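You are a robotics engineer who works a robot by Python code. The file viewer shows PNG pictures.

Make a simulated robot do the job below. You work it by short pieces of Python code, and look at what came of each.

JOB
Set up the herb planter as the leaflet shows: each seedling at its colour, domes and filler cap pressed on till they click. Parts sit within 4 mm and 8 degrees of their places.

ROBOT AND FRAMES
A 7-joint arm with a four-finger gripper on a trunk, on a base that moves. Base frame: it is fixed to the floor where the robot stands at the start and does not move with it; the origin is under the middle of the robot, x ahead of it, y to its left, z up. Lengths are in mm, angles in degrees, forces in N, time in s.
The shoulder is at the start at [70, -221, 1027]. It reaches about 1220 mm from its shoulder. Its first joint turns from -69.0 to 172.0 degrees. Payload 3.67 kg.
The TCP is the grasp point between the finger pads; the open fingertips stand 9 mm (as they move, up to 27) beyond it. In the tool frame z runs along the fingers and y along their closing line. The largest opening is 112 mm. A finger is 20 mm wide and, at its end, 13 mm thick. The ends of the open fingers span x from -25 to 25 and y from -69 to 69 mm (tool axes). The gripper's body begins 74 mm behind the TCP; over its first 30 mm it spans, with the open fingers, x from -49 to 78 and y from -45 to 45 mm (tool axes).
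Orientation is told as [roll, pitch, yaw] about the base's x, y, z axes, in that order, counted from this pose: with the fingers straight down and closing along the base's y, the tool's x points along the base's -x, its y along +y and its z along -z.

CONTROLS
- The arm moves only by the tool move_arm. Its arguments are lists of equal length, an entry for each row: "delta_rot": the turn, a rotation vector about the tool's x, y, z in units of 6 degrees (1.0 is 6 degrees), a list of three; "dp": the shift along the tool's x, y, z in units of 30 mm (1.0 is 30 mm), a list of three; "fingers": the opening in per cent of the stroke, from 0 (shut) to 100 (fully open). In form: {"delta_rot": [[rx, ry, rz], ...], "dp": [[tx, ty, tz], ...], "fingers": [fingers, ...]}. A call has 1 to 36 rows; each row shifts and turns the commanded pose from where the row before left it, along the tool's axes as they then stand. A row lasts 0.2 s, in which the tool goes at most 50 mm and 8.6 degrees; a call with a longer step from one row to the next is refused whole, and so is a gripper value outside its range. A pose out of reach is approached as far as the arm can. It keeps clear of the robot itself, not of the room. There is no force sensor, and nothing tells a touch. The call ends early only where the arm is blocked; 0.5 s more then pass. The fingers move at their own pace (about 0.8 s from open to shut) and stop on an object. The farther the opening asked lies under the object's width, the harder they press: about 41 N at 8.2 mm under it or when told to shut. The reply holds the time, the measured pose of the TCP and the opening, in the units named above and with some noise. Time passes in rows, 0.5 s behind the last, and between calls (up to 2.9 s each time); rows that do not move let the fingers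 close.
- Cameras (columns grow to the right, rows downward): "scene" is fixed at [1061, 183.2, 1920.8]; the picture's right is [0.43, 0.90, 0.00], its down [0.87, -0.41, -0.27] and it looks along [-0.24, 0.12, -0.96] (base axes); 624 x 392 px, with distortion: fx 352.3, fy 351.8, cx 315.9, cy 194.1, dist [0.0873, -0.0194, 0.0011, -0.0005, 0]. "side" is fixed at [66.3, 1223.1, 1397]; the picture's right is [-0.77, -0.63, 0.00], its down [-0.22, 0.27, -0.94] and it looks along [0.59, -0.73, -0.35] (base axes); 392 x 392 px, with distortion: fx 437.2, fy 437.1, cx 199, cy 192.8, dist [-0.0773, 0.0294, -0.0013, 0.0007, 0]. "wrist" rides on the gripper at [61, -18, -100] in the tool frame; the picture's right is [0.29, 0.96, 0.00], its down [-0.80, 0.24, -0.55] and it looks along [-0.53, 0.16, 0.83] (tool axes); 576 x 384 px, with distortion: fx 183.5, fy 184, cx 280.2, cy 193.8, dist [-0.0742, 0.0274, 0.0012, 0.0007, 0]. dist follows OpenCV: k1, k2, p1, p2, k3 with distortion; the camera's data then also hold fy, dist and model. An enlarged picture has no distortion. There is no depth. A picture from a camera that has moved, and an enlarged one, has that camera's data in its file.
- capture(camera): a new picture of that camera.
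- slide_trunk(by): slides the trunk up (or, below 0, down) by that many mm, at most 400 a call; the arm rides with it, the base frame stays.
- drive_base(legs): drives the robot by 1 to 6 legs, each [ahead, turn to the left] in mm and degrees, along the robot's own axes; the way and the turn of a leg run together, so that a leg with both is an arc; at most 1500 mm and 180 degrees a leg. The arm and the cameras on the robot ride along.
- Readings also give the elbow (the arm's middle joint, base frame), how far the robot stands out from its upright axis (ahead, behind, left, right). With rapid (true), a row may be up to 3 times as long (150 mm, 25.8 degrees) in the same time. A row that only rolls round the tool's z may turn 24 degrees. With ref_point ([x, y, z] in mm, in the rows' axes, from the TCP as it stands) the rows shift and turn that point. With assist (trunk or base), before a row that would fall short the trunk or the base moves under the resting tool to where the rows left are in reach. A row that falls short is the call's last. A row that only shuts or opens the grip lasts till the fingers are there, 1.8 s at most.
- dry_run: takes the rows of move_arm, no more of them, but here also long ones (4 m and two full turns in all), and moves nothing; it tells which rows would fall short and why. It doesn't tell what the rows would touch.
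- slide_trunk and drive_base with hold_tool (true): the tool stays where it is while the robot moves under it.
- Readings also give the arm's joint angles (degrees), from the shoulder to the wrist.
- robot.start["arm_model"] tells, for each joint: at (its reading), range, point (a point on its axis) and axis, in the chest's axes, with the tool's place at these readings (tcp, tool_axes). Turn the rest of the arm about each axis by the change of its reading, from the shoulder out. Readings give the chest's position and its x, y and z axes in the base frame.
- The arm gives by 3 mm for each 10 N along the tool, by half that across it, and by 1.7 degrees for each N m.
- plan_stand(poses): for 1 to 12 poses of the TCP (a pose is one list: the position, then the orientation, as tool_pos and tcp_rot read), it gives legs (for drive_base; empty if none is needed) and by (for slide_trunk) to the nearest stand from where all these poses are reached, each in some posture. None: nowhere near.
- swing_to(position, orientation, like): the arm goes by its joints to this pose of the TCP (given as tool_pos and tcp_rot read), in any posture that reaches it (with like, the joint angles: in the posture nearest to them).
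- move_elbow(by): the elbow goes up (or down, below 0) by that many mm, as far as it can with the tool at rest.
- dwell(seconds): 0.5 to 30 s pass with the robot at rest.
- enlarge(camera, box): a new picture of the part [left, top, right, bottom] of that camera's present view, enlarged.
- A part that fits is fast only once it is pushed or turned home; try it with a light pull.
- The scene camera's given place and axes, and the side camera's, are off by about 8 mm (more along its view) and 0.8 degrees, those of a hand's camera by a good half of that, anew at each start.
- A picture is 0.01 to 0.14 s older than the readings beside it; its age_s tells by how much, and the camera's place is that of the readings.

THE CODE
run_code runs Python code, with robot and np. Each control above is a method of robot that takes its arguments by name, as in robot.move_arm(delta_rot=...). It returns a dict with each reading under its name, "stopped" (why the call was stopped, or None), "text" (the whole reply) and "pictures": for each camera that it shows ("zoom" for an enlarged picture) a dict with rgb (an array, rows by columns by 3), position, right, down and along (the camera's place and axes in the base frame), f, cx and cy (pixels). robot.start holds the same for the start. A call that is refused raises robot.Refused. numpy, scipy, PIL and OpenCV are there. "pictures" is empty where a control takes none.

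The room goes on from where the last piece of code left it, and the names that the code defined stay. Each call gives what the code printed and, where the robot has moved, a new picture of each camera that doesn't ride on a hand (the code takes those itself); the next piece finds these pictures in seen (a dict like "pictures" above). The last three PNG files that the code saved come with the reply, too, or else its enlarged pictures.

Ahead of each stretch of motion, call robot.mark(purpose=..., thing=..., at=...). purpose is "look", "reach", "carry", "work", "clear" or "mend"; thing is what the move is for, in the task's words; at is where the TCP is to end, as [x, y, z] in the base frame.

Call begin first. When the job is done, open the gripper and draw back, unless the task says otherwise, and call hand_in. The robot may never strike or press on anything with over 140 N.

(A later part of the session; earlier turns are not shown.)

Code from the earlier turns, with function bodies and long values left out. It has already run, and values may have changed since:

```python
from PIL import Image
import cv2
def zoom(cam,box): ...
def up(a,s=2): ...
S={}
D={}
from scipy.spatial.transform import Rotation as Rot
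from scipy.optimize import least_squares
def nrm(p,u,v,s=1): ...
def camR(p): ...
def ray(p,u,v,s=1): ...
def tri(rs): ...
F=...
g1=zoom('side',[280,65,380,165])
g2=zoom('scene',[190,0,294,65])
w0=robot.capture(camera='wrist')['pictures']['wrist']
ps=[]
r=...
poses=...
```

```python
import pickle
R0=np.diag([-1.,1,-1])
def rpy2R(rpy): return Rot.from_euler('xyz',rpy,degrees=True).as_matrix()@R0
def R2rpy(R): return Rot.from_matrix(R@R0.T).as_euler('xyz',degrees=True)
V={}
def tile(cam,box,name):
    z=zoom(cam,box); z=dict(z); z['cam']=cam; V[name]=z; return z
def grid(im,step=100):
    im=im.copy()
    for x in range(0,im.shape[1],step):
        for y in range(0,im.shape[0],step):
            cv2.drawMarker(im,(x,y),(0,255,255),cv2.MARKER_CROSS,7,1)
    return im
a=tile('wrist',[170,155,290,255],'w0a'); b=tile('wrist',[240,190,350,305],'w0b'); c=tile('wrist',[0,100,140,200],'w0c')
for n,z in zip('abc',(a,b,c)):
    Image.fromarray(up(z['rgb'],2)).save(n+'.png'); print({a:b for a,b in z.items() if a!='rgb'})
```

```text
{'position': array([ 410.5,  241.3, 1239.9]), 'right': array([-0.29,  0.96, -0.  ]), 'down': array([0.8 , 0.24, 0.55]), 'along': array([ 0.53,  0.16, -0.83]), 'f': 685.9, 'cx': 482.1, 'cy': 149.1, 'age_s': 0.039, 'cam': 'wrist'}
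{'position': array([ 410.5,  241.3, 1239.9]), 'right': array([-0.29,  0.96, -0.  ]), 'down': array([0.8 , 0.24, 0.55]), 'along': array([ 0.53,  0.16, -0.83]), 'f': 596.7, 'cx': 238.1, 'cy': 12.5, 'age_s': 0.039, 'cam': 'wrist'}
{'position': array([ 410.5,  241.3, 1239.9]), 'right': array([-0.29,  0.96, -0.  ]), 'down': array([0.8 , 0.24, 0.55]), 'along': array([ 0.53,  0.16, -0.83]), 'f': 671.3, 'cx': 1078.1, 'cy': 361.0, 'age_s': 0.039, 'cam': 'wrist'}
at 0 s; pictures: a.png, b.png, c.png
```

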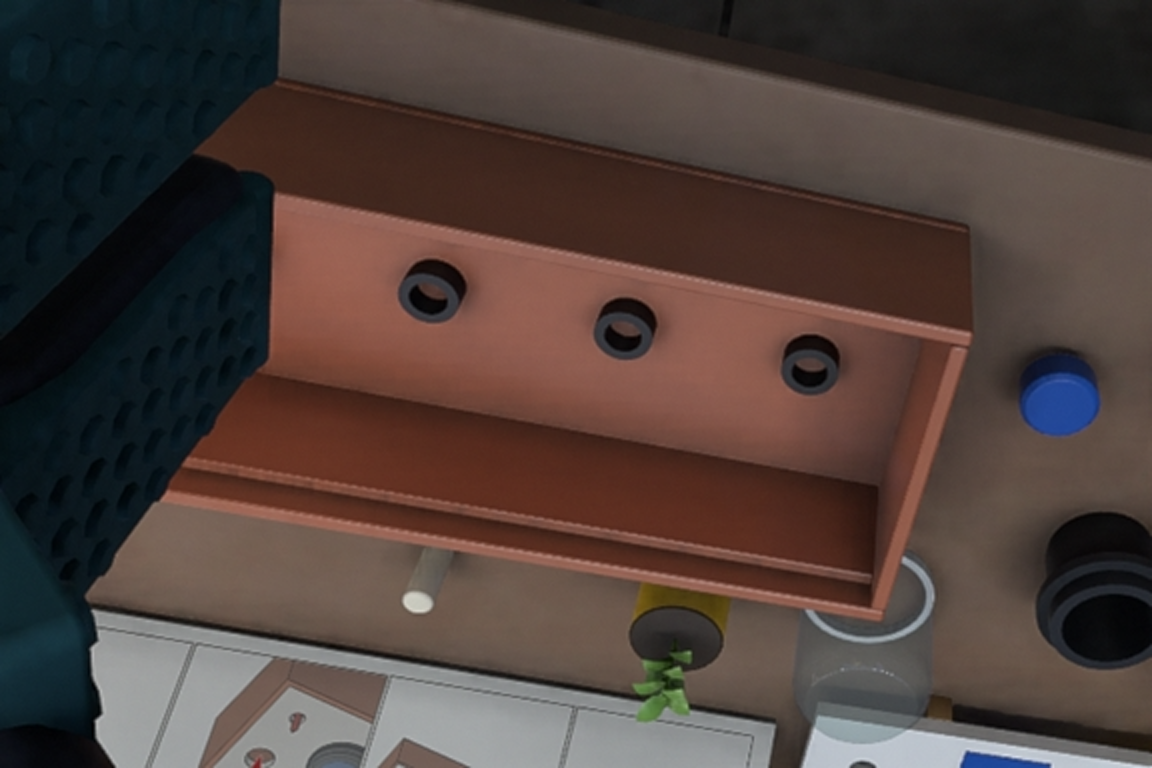

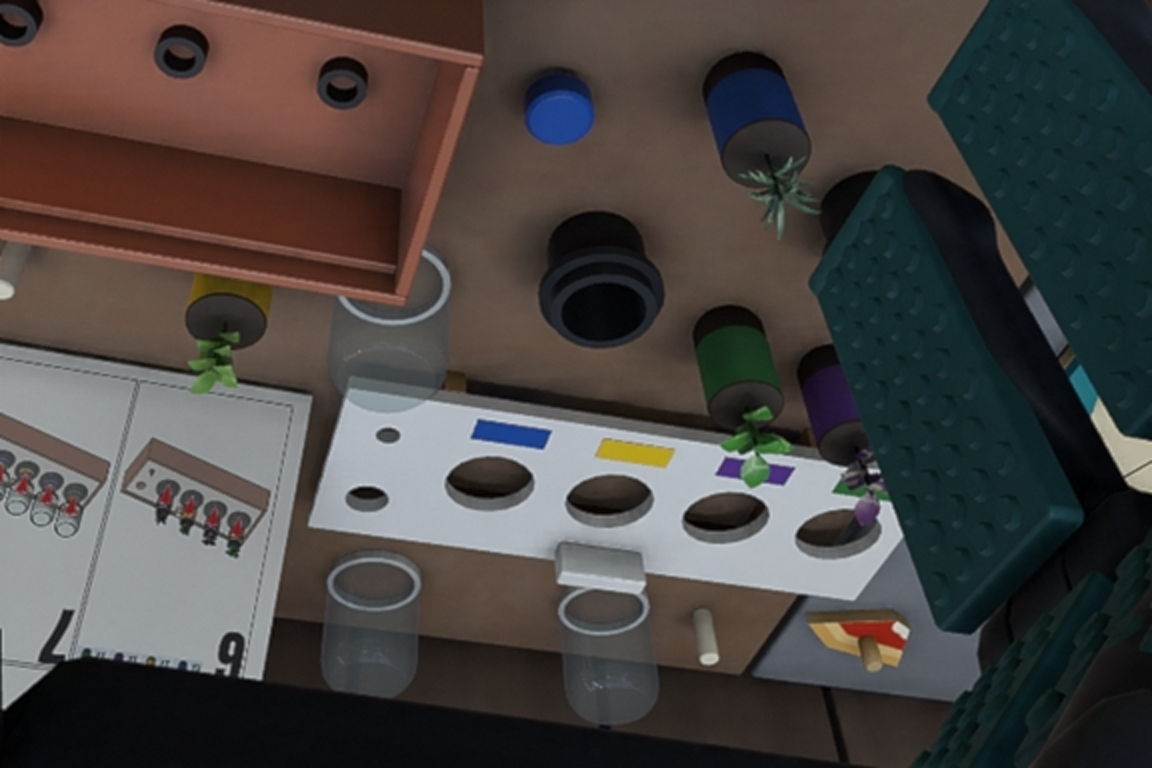

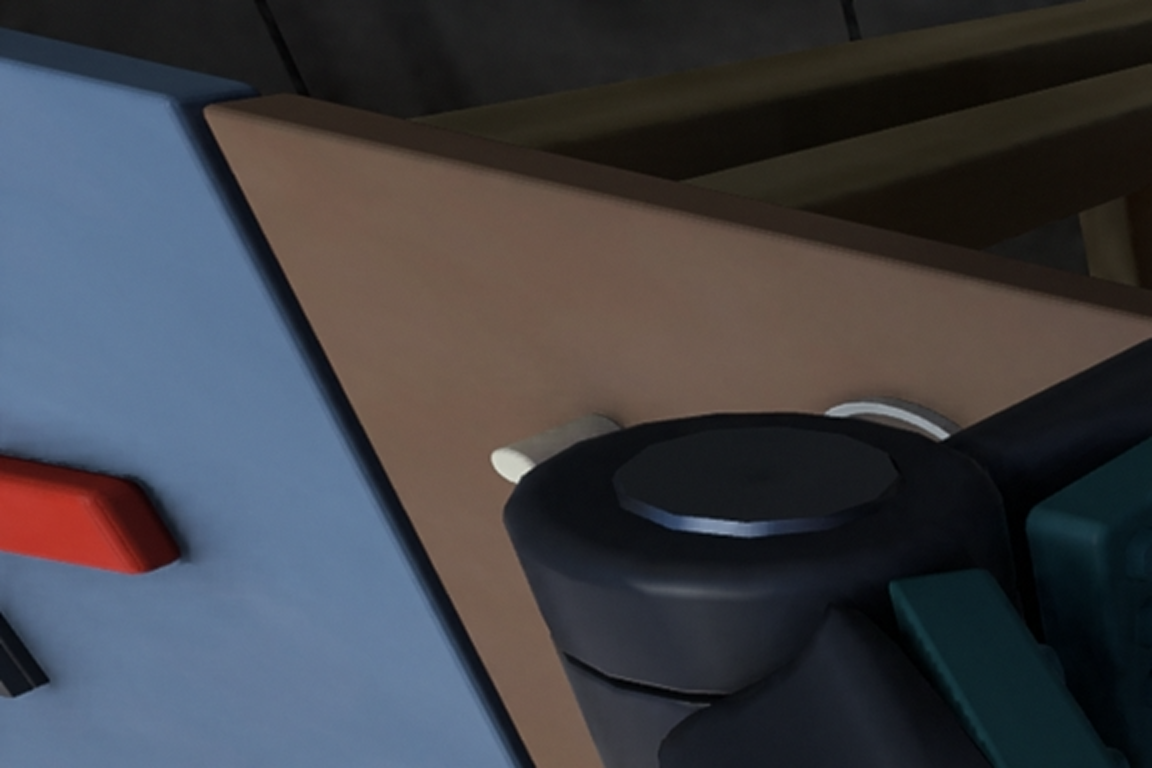

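```python
a=tile('wrist',[110,125,230,250],'w0L'); b=tile('wrist',[315,175,435,290],'w0R')
for n,z in zip('ab',(a,b)):
    Image.fromarray(up((255*(z['rgb']/255.)**0.6).astype(np.uint8),2.5)).save(n+'.png')
# scene and side tiles at about 6x
i=0
for x0 in range(130,440,70):
    for y0 in range(120,330,45):
        tile('scene',[x0,y0,x0+100,y0+62],'sc%d'%i); i+=1
j=0
for x0 in range(30,300,45):
    for y0 in range(160,290,45):
        tile('side',[x0,y0,x0+65,y0+65],'sd%d'%j); j+=1
c=tile('side',[285,105,350,170],'sdG'); tile('scene',[190,0,294,65],'scG')
Image.fromarray(up((255*(c['rgb']/255.)**0.6).astype(np.uint8),3)).save('c.png')
print(i,j,V['sc3']['f'],V['sd3']['f'])
```

```text
25 18 2218.1 2604.9
at 0 s; pictures: a.png, b.png, c.png
```

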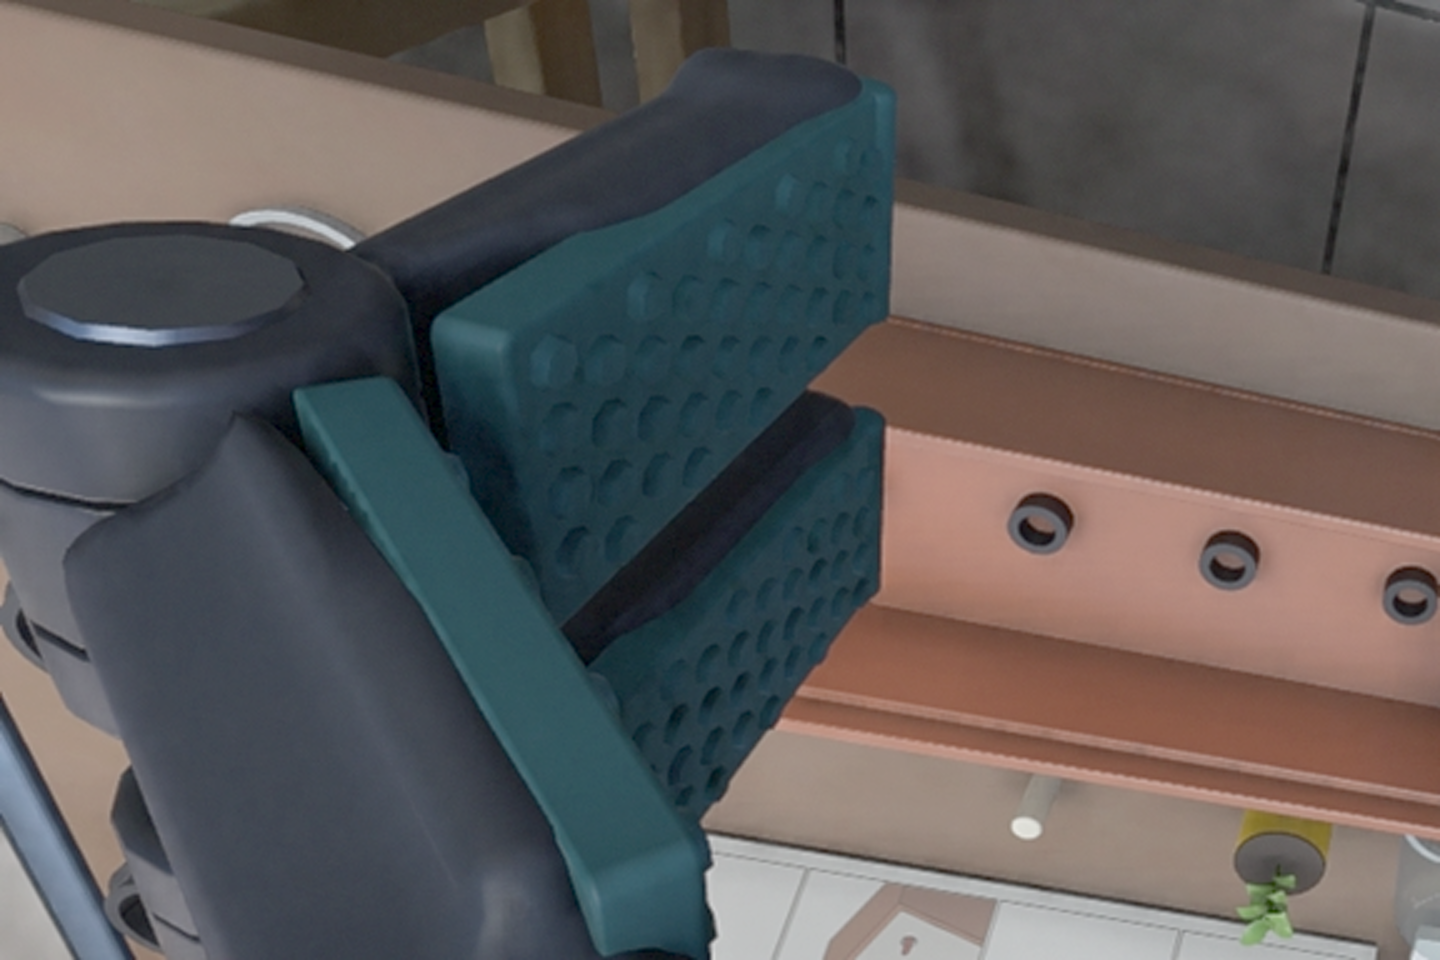

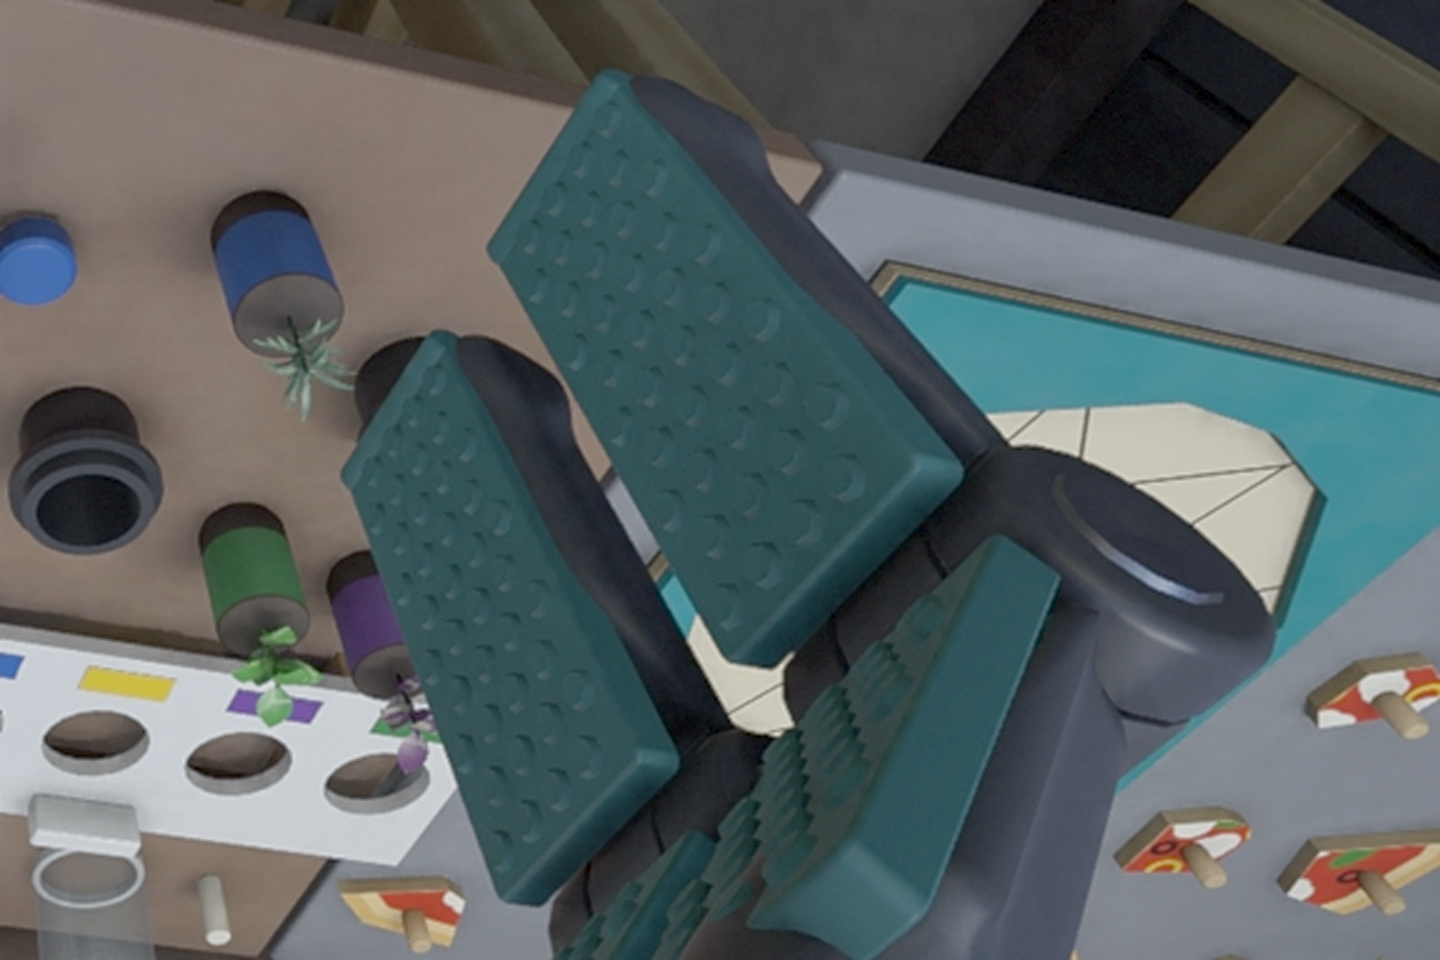

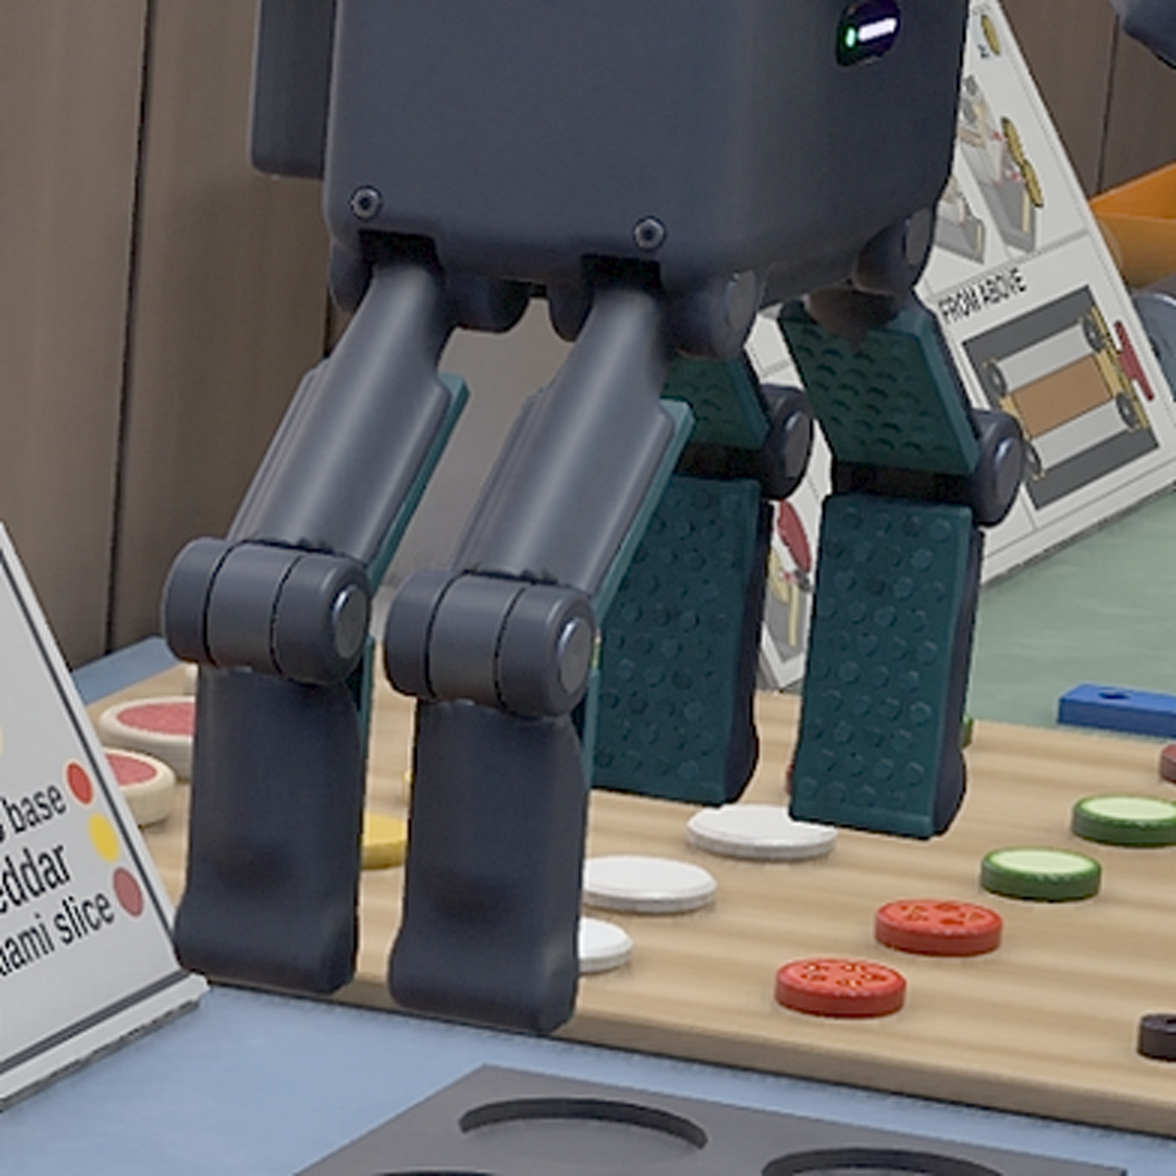

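```python
for k in 'abc':
    S[k]=dict(S[k]);S[k]['cam']='scene';V['S'+k]=S[k]; D[k]=dict(D[k]);D[k]['cam']='side';V['D'+k]=D[k]
g2=dict(g2); g2['cam']='scene'; V['g2']=g2
# nominal wrist mount from the start picture
st=robot.start
Rt0=np.array(st['arm_model']['tool_axes']).T; Rch=np.array(st['chest axes']).T
print(Rt0,Rch)
Rt0=Rch@Rt0; pt0=np.array(st['chest position'])+Rch@np.array(st['arm_model']['tcp'])
print(pt0, 'mount R',Rt0.T@camR(w0),'mount t',Rt0.T@(w0['position']-pt0), rpy2R(st['tcp_rot']).T@camR(w0), rpy2R(st['tcp_rot']).T@(w0['position']-st['tool_pos']))
np.set_printoptions(precision=4); print(Rt0.T@camR(w0)); print(rpy2R(st['tcp_rot']).T@camR(w0)); np.set_printoptions(precision=2)
print(st['tool_pos'],st['tcp_rot'],st['text'])
```

```text
[[-1.  0.  0.]
 [ 0.  1.  0.]
 [-0.  0. -1.]] [[ 1.  0.  0.]
 [ 0.  1. -0.]
 [-0.  0.  1.]]
[ 471.92  257.49 1140.23] mount R [[ 0.29 -0.8  -0.53]
 [ 0.96  0.24  0.16]
 [ 0.   -0.55  0.83]] mount t [ 61.36 -16.21 -99.7 ] [[ 0.29 -0.8  -0.53]
 [ 0.96  0.24  0.16]
 [ 0.   -0.55  0.83]] [ 62.57 -15.5  -99.39]
[[ 0.2887 -0.7975 -0.5298]
 [ 0.9574  0.2411  0.1587]
 [ 0.0012 -0.553   0.8332]]
[[ 0.288  -0.7964 -0.5317]
 [ 0.9576  0.2405  0.1585]
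 [ 0.0016 -0.5549  0.8319]]
[472.9, 256.8, 1140.4] [0.0, 0.1, 0.0] t: 0.0
tool_pos: [472.9, 256.8, 1140.4]
tcp_rot: [0.0, 0.1, 0.0]
width: 112.2
joint angles: [124.2, 4.0, 95.6, 98.3, 124.9, 92.2, -83.2]
elbow: [502.5, -222.9, 1325.7]
trunk travel left (down, up): [-475.0, 365.0]
robot x, y, heading: [-0.6, 1.0, 0.0]
stands out: [585.0, 280.0, 336.0, 303.0]
chest position: [-0.6, -0.1, 1026.4]
chest axes: [[1.0, 0.0, -0.0002], [0.0, 1.0, 0.0001], [0.0002, -0.0001, 1.0]]
at 0 s; pictures: none, as the robot has not moved
```

```python
Mr_nom=Rt0.T@camR(w0); 
a_=np.arctan2(0.2884,0.9575); e_=np.arcsin(0.5535)
rr=np.array([np.sin(a_),np.cos(a_),0]); hh=np.array([-np.cos(a_),np.sin(a_),0]); al=hh*np.sin(e_)+np.array([0,0,np.cos(e_)]); Mr_nom=np.array([rr,np.cross(al,rr),al]).T
Mt_nom=np.array([61,-18.2,-100.])
NOM={'scene':(camR(V['Sa']),np.array(V['Sa']['position'])),'side':(camR(V['Da']),np.array(V['Da']['position'])),'wrist':(Mr_nom,Mt_nom)}
TP={0:(Rt0,np.array([472.1,257.9,1140.2]))}   # prior tool poses
for v in V.values(): v['k']=0
def rv(x): return Rot.from_rotvec(np.radians(x)).as_matrix()
P={'scene':np.zeros(6),'side':np.zeros(6),'wrist':np.zeros(6),'T0':np.zeros(6)}
def toolpose(k,P):
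    R,t=TP[k]; d=P.get('T%d'%k,np.zeros(6)); return rv(d[3:])@R,t+d[:3]
def campose(v,P):
    R,t=NOM[v['cam']]; d=P[v['cam']]; R=R@rv(d[3:]); t=t+d[:3]
    if v['cam']=='wrist':
        Rt,tt=toolpose(v['k'],P); return Rt@R,tt+Rt@t
    return R,t
def proj(v,X,P_=None):
    R,t=campose(v,P if P_ is None else P_); c=(np.asarray(X,float)-t)@R
    x=c[...,0]/c[...,2]; y=c[...,1]/c[...,2]
    if v.get('dist') is not None:
        k1,k2,p1,p2,k3=v['dist']; r2=x*x+y*y; q=1+k1*r2+k2*r2*r2
        x,y=x*q+2*p1*x*y+p2*(r2+2*x*x),y*q+p1*(r2+2*y*y)+2*p2*x*y
    return np.stack([v['f']*x+v['cx'],v.get('fy',v['f'])*y+v['cy']],-1)
def cray(v,u,w,s=1):
    R,t=campose(v,P); n=nrm(v,u,w,s); d=R@np.array([n[0],n[1],1]); return t,d/np.linalg.norm(d)
def onz(v,u,w,s,z):
    o,d=cray(v,u,w,s); return o+d*(z-o[2])/d[2]
OB=[]  # (view, func(P)->X, u, v, sigma px)
def add(vn,fn,u,w,s,sg=0.8,name=''): OB.append((vn,fn,(u+.5)/s-.5,(w+.5)/s-.5,sg,name))
def W(n): return lambda P:P[n]
def G(fn,k=0):
    def f(P):
        R,t=toolpose(k,P); return t+R@np.array(fn(P['g']))
    return f
nm={id(S[k]):'S'+k for k in 'abc'}
FF={
'tk_nr':[('Sa',497,124,2),('Dc',951,381,3)],
'tk_fr':[('Sa',615,390,2),('Dc',572,299,3)],
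'tk_nl':[('Sb',230,165,2),('Dc',378,778,3),('w0a',973,338,2)],
'tk_fl':[('Sb',368,408,2),('Db',775,308,3),('w0a',883,617,2)],
'w1':[('Sa',208,401,2),('Dc',1034,319,3),('w0c',512,463,2)],
'w2':[('Sa',773,617,2),('Dc',270,353,3)],
'w3':[('Sa',1068,376,2),('Dc',95,517,3),('w0a',418,600,2),('Db',926,160,3)],
'w4':[('Sc',891,433,2),('Da',181,472,3),('w0b',709,658,2)],
'ftip':[('Sa',487,581,2),('Dc',563,199,3)],
'dk_nr':[('Sc',266,356,2),('Db',433,360,3),('w0a',815,717,2)],
'dk_nl':[('Sc',803,71,2),('Da',426,791,3)],
'dk_fl':[('Sc',927,263,2),('Da',132,657,3),('w0b',855,599,2)],
'dk_fr':[('Da',960,260,3),('w0b',309,526,2),('Db',95,254,3)],
'hs':[('Sc',341,385,2),('Da',1107,351,3),('w0b',388,435,2)],
'hf':[('Sc',395,480,2),('Da',975,308,3),('w0b',367,498,2)],
'cap':[('Sb',385,257,2),('Db',916,642,3),('w0a',1060,405,2)],
's1':[('Sa',787,185,2),('Dc',605,586,3)],
's2':[('Sa',924,116,2),('Dc',495,660,3),('w0a',430,296,2)],
's3':[('Sa',1059,48,2),('w0a',624,334,2),('Sb',84,435,2)],
's4':[('Sb',217,368,2),('w0a',810,370,2)],
'potA':[('Sb',563,351,2),('Db',507,532,3),('w0b',603,310,2)],
'potB':[('Sb',731,135,2),('Db',358,804,3)],
'potC':[('Sa',341,665,2),('Dc',670,222,3)],
}
for n,l in FF.items():
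    P[n]=tri([cray(V[a],u,w,s) for a,u,w,s in l])[0]
    for a,u,w,s in l: add(a,W(n),u,w,s,name=n)
# gripper params: xa,xb,yp,zt,ztop,xk,yk,zk,xp,yq,zq
P['g']=np.array([5,25,56.3,9,-33,27,64,-40,27,25,-78.])
for a,u,w,s,fn in [
 ('w0L',896,88,2.5,lambda g:(g[1],-g[2],g[3])),('w0L',890,321,2.5,lambda g:(g[0],-g[2],g[3])),('w0L',886,415,2.5,lambda g:(-g[0],-g[2],g[3])),('w0L',881,590,2.5,lambda g:(-g[1],-g[2],g[3])),
 ('w0R',603,70,2.5,lambda g:(g[1],g[2],g[3])),('w0R',485,250,2.5,lambda g:(g[0],g[2],g[3])),('w0R',432,332,2.5,lambda g:(-g[0],g[2],g[3])),('w0R',340,473,2.5,lambda g:(-g[1],g[2],g[3])),
 ('w0L',508,335,2.5,lambda g:(g[1],-g[2],g[4])),('w0R',918,463,2.5,lambda g:(g[1],g[2],g[4])),('w0R',722,660,2.5,lambda g:(g[0],g[2],g[4])),('w0R',640,760,2.5,lambda g:(-g[0],g[2],g[4])),('w0R',497,897,2.5,lambda g:(-g[1],g[2],g[4])),
 ('w0L',161,283,2.5,lambda g:(g[5],-g[6],g[7])),('w0R',1140,535,2.5,lambda g:(g[5],g[6],g[7])),
 ('sdG',576,651,3,lambda g:(g[5],g[6],g[7])),('sdG',1008,465,3,lambda g:(g[5],-g[6],g[7])),('sdG',799,443,3,lambda g:(g[5]-g[0]-g[1],-g[6],g[7])),('sdG',351,622,3,lambda g:(g[5]-g[0]-g[1],g[6],g[7])),
 ('sdG',932,838,3,lambda g:(g[1],-g[2],g[3])),('sdG',790,818,3,lambda g:(g[0],-g[2],g[3])),('sdG',720,805,3,lambda g:(-g[0],-g[2],g[3])),
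 ('sdG',958,512,3,lambda g:(g[1],-g[2],g[4])),('sdG',826,495,3,lambda g:(g[0],-g[2],g[4])),('sdG',748,484,3,lambda g:(-g[0],-g[2],g[4])),
 ('g2',954,580,2,lambda g:(-g[5],g[6],g[7])),('g2',895,462,2,lambda g:(-g[5]+g[0]+g[1],g[6],g[7])),('g2',730,533,2,lambda g:(-g[8],g[9],g[10])),('g2',458,641,2,lambda g:(-g[8],-g[9],g[10])),('g2',925,748,2,lambda g:(-g[1],g[2],g[3])),
 ('sdG',742,303,3,lambda g:(g[8],g[9],g[10])),('sdG',917,240,3,lambda g:(g[8],-g[9],g[10]))]:
    add(a,G(fn),u,w,s,sg=2.0 if a[0]=='w' else 1.0,name='g')
def priors(P):
    r=[P['scene'][:3]/7,P['scene'][3:]/.6,P['side'][:3]/7,P['side'][3:]/.6,P['wrist'][:3]/3,P['wrist'][3:]/.4]
    for k in TP:
        if 'T%d'%k in P: r+= [P['T%d'%k][:3]/.6,P['T%d'%k][3:]/.07]
    r.append([(P['g'][3]-9)/.4,(P['g'][2]-56.3)/.4,(P['g'][0]+P['g'][1]-30)/.5])
    r.append([(P[a][2]-P[b][2])/.3 for a,b in [('w1','w2'),('w1','w3'),('w1','w4'),('s1','s2'),('s1','s3'),('s1','s4'),('potA','potB'),('potA','potC'),('dk_nr','dk_nl'),('dk_nr','dk_fl'),('dk_nr','dk_fr'),('dk_nr','hs'),('dk_nr','hf'),('tk_nr','tk_nl'),('tk_nr','tk_fl'),('tk_nr','tk_fr')]])
    return np.concatenate(r)
def solve(resfn,keys,loss='soft_l1',**kw):
    idx=np.cumsum([0]+[len(P[k]) for k in keys])
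    def un(x):
        Q=dict(P)
        for i,k in enumerate(keys): Q[k]=x[idx[i]:idx[i+1]]
        return Q
    s=least_squares(lambda x:resfn(un(x)),np.concatenate([P[k] for k in keys]),loss=loss,x_scale='jac',**kw)
    P.update(un(s.x)); 
    try: sd=np.sqrt(np.diag(np.linalg.pinv(s.jac.T@s.jac)))
    except: sd=s.x*0
    return {k:sd[idx[i]:idx[i+1]] for i,k in enumerate(keys)},s
def res_pts(P): return np.concatenate([(proj(V[a],fn(P),P)-(u,w))/sg for a,fn,u,w,sg,n in OB]+[priors(P)])
sd,s=solve(res_pts,list(P.keys()))
for k in P: print(k,P[k],sd[k])
for a,fn,u,w,sg,n in OB:
    e=proj(V[a],fn(P))-(u,w)
    if np.abs(e).max()>1.3: print(a,n,round(u),round(w),e)
```

```text
scene [-0.24  5.37 -0.98 -0.25 -0.35 -0.  ] [4.62 2.79 4.06 0.23 0.17 0.13]
side [-1.37 -4.15  1.74  0.37  0.54  0.52] [3.08 4.73 2.24 0.1  0.13 0.1 ]
wrist [ 6.38  0.98  3.12 -0.26  0.81  0.16] [0.43 0.36 0.7  0.13 0.14 0.09]
T0 [ 0.01 -0.01 -0.01  0.02 -0.01 -0.  ] [0.6  0.6  0.6  0.07 0.07 0.07]
tk_nr [656.6  -20.69 885.65] [1.52 1.92 1.7 ]
tk_fr [786.63 -15.5  885.65] [1.99 2.06 1.72]
tk_nl [642.07 321.06 885.62] [1.3  1.05 1.71]
tk_fl [771.8  327.25 885.68] [1.77 1.22 1.71]
w1 [ 704.73 -184.54  847.55] [1.77 2.65 2.01]
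w2 [894.56   2.19 847.51] [2.34 1.96 2.03]
w3 [854.14 155.81 847.54] [2.09 1.44 2.01]
w4 [1060.83  596.24  847.55] [3.08 2.42 2.04]
ftip [837.75 -90.46 889.16] [2.14 2.26 2.02]
dk_nr [887.27 326.41 839.31] [2.28 1.5  2.07]
dk_nl [870.55 656.84 839.27] [2.36 2.42 2.07]
dk_fl [990.65 662.27 839.26] [2.84 2.57 2.08]
dk_fr [1005.75  332.85  839.33] [2.86 1.77 2.09]
hs [917.36 355.22 839.34] [2.38 1.54 2.07]
hf [973.23 358.   839.34] [2.62 1.63 2.09]
cap [695.27 372.31 838.1 ] [1.5  1.24 1.92]
s1 [718.92  76.27 833.07] [1.66 1.62 1.98]
s2 [715.54 144.41 833.09] [1.6  1.33 1.99]
s3 [712.46 212.31 833.03] [1.56 1.19 2.  ]
s4 [709.2  280.31 833.05] [1.58 1.17 2.  ]
potA [777.81 420.95 860.82] [1.81 1.46 1.86]
potB [718.2  536.86 861.  ] [1.76 1.84 1.88]
potC [ 837.73 -164.91  860.79] [2.24 2.62 1.88]
g [  5.27  24.77  56.55   8.96 -36.31  25.9   69.3  -39.98  25.96  27.95 -77.1 ] [0.18 0.23 0.31 0.4  0.53 0.31 0.42 0.56 0.38 0.29 0.66]
Dc tk_fr 190 99 [ 1.79 -0.19]
w0L g 356 128 [-1.13 -4.98]
w0L g 352 236 [-0.96 -2.74]
w0R g 241 28 [ 1.39 -1.  ]
w0R g 194 100 [ 2.58 -1.97]
w0R g 172 132 [ 1.74 -0.75]
w0R g 136 189 [ 2.13 -0.93]
w0L g 203 134 [7.21 3.85]
w0R g 367 185 [-2.23 -1.19]
w0R g 288 264 [-1.    1.96]
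w0R g 256 304 [-3.4  -0.66]
w0R g 198 358 [-2.04  3.84]
w0R g 456 214 [3.16 1.04]
sdG g 336 155 [0.17 1.7 ]
sdG g 310 279 [-1.76 -0.34]
at 0 s; pictures: none, as the robot has not moved
```

```python
for c in('scene','side'):
    v=dict(robot.start['pictures'][c]); v['cam']=c; v['k']=0; V[c+'0']=v
def T3(l): 
    X,e=tri([cray(V[a],u,w,s) for a,u,w,s in l]); return X,np.round(e,1)
Q={'d2':[('Sb',431,548,2),('Db',597,486,3)],'d3':[('Sc',538,646,2),('Da',691,306,3)],'d4':[('Sc',775,503,2),('Da',357,467,3)],
'blue':[('Sb',510,112,2),('Db',809,692,3)],'yellow':[('Sb',275,588,2),('Db',785,236,3)],'green':[('Sb',770,338,2),('Db',141,597,3)],'purple':[('Sb',908,292,2),('Da',795,616,3)],
'lf_bl':[('Sc',268,427,2),('Db',388,348,3)],'lf_tl':[('Sc',480,667,2),('side0',128,144,1)],'lf_tr':[('scene0',198,363,1),('side0',208,123,1)],'lf_br':[('scene0',208,295,1),('Dc',362,316,3)],
'h_nl':[('Sc',697,366,2),('Da',559,427,3)],'h_fr':[('Sc',613,413,2),('Da',661,359,3)],
'potD':[('scene0',189,329,1),('Dc',325,135,3)],'dometop4':[('Sc',807,488,2),('Da',342,297,3)],'greenleaf':[('Sb',770,285,2),('Db',187,478,3)]}
for n,l in Q.items(): print(n,*T3(l))
print('d1',onz(V['Sa'],422,300,2,818),'ring',onz(V['Sa'],632,193,2,830))
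for u,w in[(472,376),(585,315),(696,256),(805,197)]: print(onz(V['Sc'],u,w,2,839.3))
print('table edge',onz(V['Sa'],17,332,2,813),onz(V['Sb'],490,10,2,813),onz(V['Sc'],1030,505,2,813))
```

```text
d2 [826.01 332.93 823.48] [0. 0.]
d3 [1078.28  387.99  821.9 ] [0.1 0.1]
d4 [1066.56  532.57  822.55] [0.2 0.2]
blue [666.55 449.31 867.89] [0.2 0.2]
yellow [822.97 258.63 867.94] [0.5 0.5]
green [813.39 505.48 866.77] [0.1 0.1]
purple [821.8  571.05 869.18] [0.6 0.6]
lf_bl [918.32 311.9  828.09] [1.2 1.2]
lf_tl [1071.13  316.48 1080.34] [0.6 0.6]
lf_tr [1078.99 -104.54 1080.85] [0.7 0.7]
lf_br [ 928.26 -107.83  821.43] [1.3 1.3]
h_nl [986.88 519.32 855.13] [2.6 2.6]
h_fr [992.15 470.94 857.6 ] [0.7 0.7]
potD [ 993.23 -175.71  859.71] [0.3 0.3]
dometop4 [1066.27  532.1   879.64] [0.6 0.6]
greenleaf [798.91 505.57 900.75] [1.6 1.6]
d1 [692.94 -92.99 818.  ] ring [691.47  11.89 830.  ]
[942.12 418.64 839.3 ]
[938.79 486.86 839.3 ]
[935.91 554.64 839.3 ]
[932.53 622.47 839.3 ]
table edge [ 626.76 -263.84  813.  ] [593.53 477.85 813.  ] [1124.58  655.04  813.  ]
at 0 s; pictures: none, as the robot has not moved
```

```python
from scipy.ndimage import map_coordinates, gaussian_filter
def gimg(v):
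    if '_g' not in v:
        v['_g']=gaussian_filter((v['rgb']/255.).astype(np.float32)**0.6,(0.7,0.7,0))
    return v['_g']
def edges(v,X,Tn,rng=3.0):
    # X: Nx3 points, Tn: Nx3 tangents -> found edge px, normals, strength
    p=proj(v,X); q=proj(v,X+Tn*0.1); t=q-p; t/=np.linalg.norm(t,axis=1)[:,None]+1e-12; n=np.c_[t[:,1],-t[:,0]]
    s=np.arange(-rng-1,rng+1.01,0.25); pts=p[:,None,:]+n[:,None,:]*s[None,:,None]
    g=gimg(v); H,Wd=g.shape[:2]
    prof=sum(np.stack([map_coordinates(g[...,c],[pts[...,1]+o*t[:,None,1],pts[...,0]+o*t[:,None,0]],order=1,mode='nearest') for c in range(3)],-1) for o in(-1,0,1))/3
    d=np.linalg.norm(prof[:,8:]-prof[:,:-8],axis=-1); ss=s[4:-4]
    i=d.argmax(1); ok=(i>0)&(i<len(ss)-1)&(p[:,0]>4)&(p[:,0]<Wd-5)&(p[:,1]>4)&(p[:,1]<H-5)
    off=np.zeros(len(p))
    for j in range(len(p)):
        a=max(0,i[j]-5);b=i[j]+6; w=np.clip(d[j,a:b]-0.7*d[j,i[j]],0,None); off[j]=(w*ss[a:b]).sum()/(w.sum()+1e-12)
    return p+n*off[:,None],n,d.max(1)*ok
def circ(c,r,a=None,n=48):
    th=np.radians(np.linspace(0,360,n,endpoint=False) if a is None else np.linspace(a[0],a[1],n))
    return np.c_[c[0]+r*np.cos(th),c[1]+r*np.sin(th),np.full(len(th),c[2])],np.c_[-np.sin(th),np.cos(th),0*th]
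def best(cam,X,k=0,names=None):
    bb=None
    for n,v in V.items():
        if v['cam']!=cam or v['k']!=k or v.get('dist') is not None: continue
        p=proj(v,X); H,Wd=v['rgb'].shape[:2]; m=min(p[0],Wd-p[0],p[1],H-p[1])
        sc=min(m,110)*v['f'] if m>0 else m
        if bb is None or sc>bb[0]: bb=(sc,n)
    return bb[1]
def crop(v,X,half=40,size=380,curves=(),gam=0.6,pts=()):
    R,t=campose(v,P); dd=((np.asarray(X)-t)@R)[2]; hp=half*v['f']/dd; p=proj(v,X); s=size/(2*hp)
    M=np.array([[s,0,size/2-s*p[0]],[0,s,size/2-s*p[1]]])
    im=cv2.warpAffine((255*(v['rgb']/255.)**gam).astype(np.uint8),M,(size,size),flags=cv2.INTER_CUBIC)
    for i,cu in enumerate(curves):
        q=proj(v,cu)@M[:,:2].T+M[:,2]
        for a in q: cv2.circle(im,(int(a[0]*16),int(a[1]*16)),14,[(0,255,0),(0,255,255),(255,255,0),(255,0,255)][i%4],-1,cv2.LINE_AA,4)
    return im
def mont(ims,n=4,fn='a.png'):
    while len(ims)%n: ims=ims+[ims[0]*0]
    Image.fromarray(np.vstack([np.hstack(ims[i:i+n]) for i in range(0,len(ims),n)])).save(fn)
ims=[]
for X,h,cs in [(P['s2'],16,[(0,7.5),(0,11.5)]),(P['w2']-[0,0,10],25,[(10,6.5),(-24.5,6.5)]),(P['potA'],40,[(0,20),(0,25),(-9,30),(-13,30),(-48,24)]),(np.array([1066.5,532.5,840]),50,[(-18,26),(-18,29.5),(-27,29.5),(40,20)]),(P['cap'],25,[(0,13),(-2,15),(-14,15),(-25,11)]),(np.array([666.5,449.3,860]),45,[(8,18.5),(-47,18)])]:
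    for cam in('scene','side'):
        ims.append(crop(V[best(cam,X)],X,h,curves=[circ(X+[0,0,dz],r,n=24)[0] for dz,r in cs]))
mont(ims)
print(robot.dry_run(delta_rot=[[0,0,0]],dp=[[-5,0,5]],fingers=[50]))
```

```text
{'stopped': None, 'text': 'every row is in reach', 'every row is in reach': '', 'pictures': {}}
at 0 s; pictures: scene, side, a.png
```

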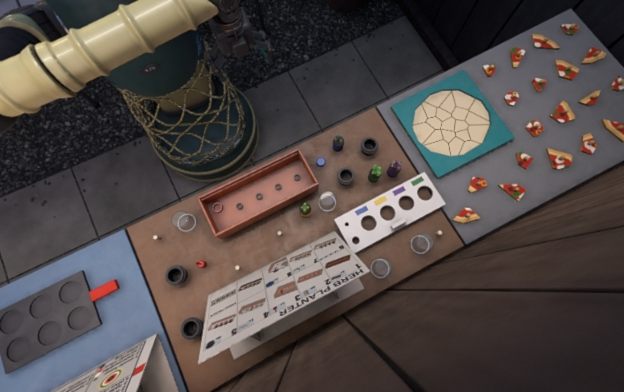

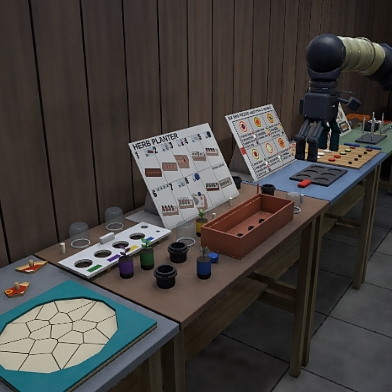

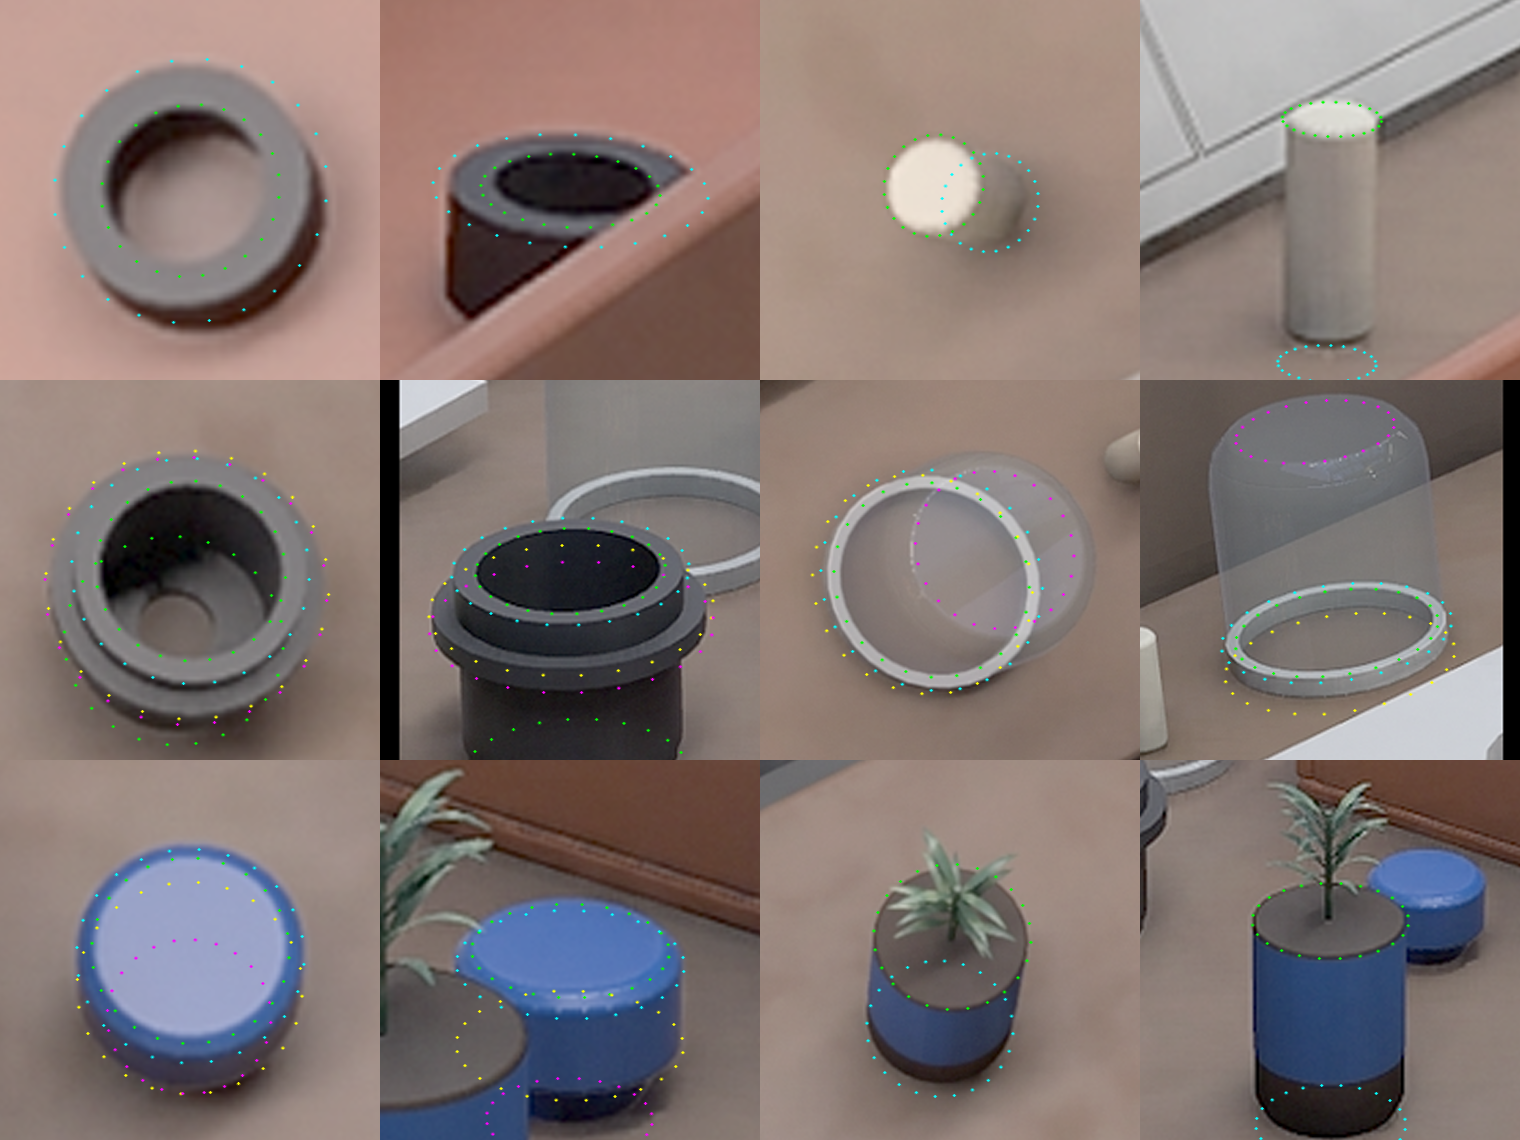

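```python
# object centres as xy, shared heights and radii
def setv(**k):
    for a,b in k.items(): P[a]=np.atleast_1d(np.array(b,float))
old={k:P[k].copy() for k in P}
setv(zt=817.5)
for n in ['s1','s2','s3','s4','w1','w2','w3','w4','potA','potB','potC','cap','hs','hf']: P[n+'_']=old[n][:2].copy()
setv(potD_=[993.2,-175.7],d1_=[694.3,-91.9],d2_=[826,332.9],d3_=[1078.3,388],d4_=[1066.6,532.6],blue_=[666.5,449.3],yellow_=[823,258.6],green_=[813.4,505.5],purple_=[821.8,571],ring_=[691.5,11.9],
     h1_=[942.1,418.6],h2_=[938.8,486.9],h3_=[935.9,554.6],h4_=[932.5,622.5])
setv(sock=[833,6.8,10.8],wick=[847.5,5.8],pot=[860.8,19.5,24.5],dome=[822.5,25.3,28.3],hole=[839.3,24.2,6.5,12],ringp=[831,13.5,17],seed=[868,18.3])
CI={}
for n in ['s1','s2','s3','s4']: CI[n+'i']=(n+'_','sock',1); CI[n+'o']=(n+'_','sock',2)
for n in ['w1','w2','w3','w4']: CI[n]=(n+'_','wick',1)
for n in ['potA','potB','potC','potD']: CI[n+'i']=(n+'_','pot',1)
for n in ['d1','d2','d3','d4']: CI[n+'i']=(n+'_','dome',1); CI[n+'o']=(n+'_','dome',2)
for n in ['h1','h2','h3','h4']: CI[n]=(n+'_','hole',1)
CI['hs']=('hs_','hole',2); CI['hf']=('hf_','hole',3); CI['ringi']=('ring_','ringp',1); CI['ringo']=('ring_','ringp',2)
def cfn(n,a=None,N=32):
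    c,g,i=CI[n]
    return lambda P: circ((P[c][0],P[c][1],P[g][0]),P[g][i],a,N)
def cen(n): c,g,i=CI[n]; return np.r_[P[c][:2],P[g][0]]
def showc(lst,fn='a.png',n=6,size=260):
    mont([crop(V[v],cen(c),P[CI[c][1]][CI[c][2]]*1.3+5,size,curves=[cfn(c,None,24)(P)[0]]) for v,c in lst],n,fn)
L=[(best('scene',cen(c)),c) for c in CI if not c.endswith('o') or c=='ringo']
showc(L)
```

```text
at 0 s; pictures: a.png
```

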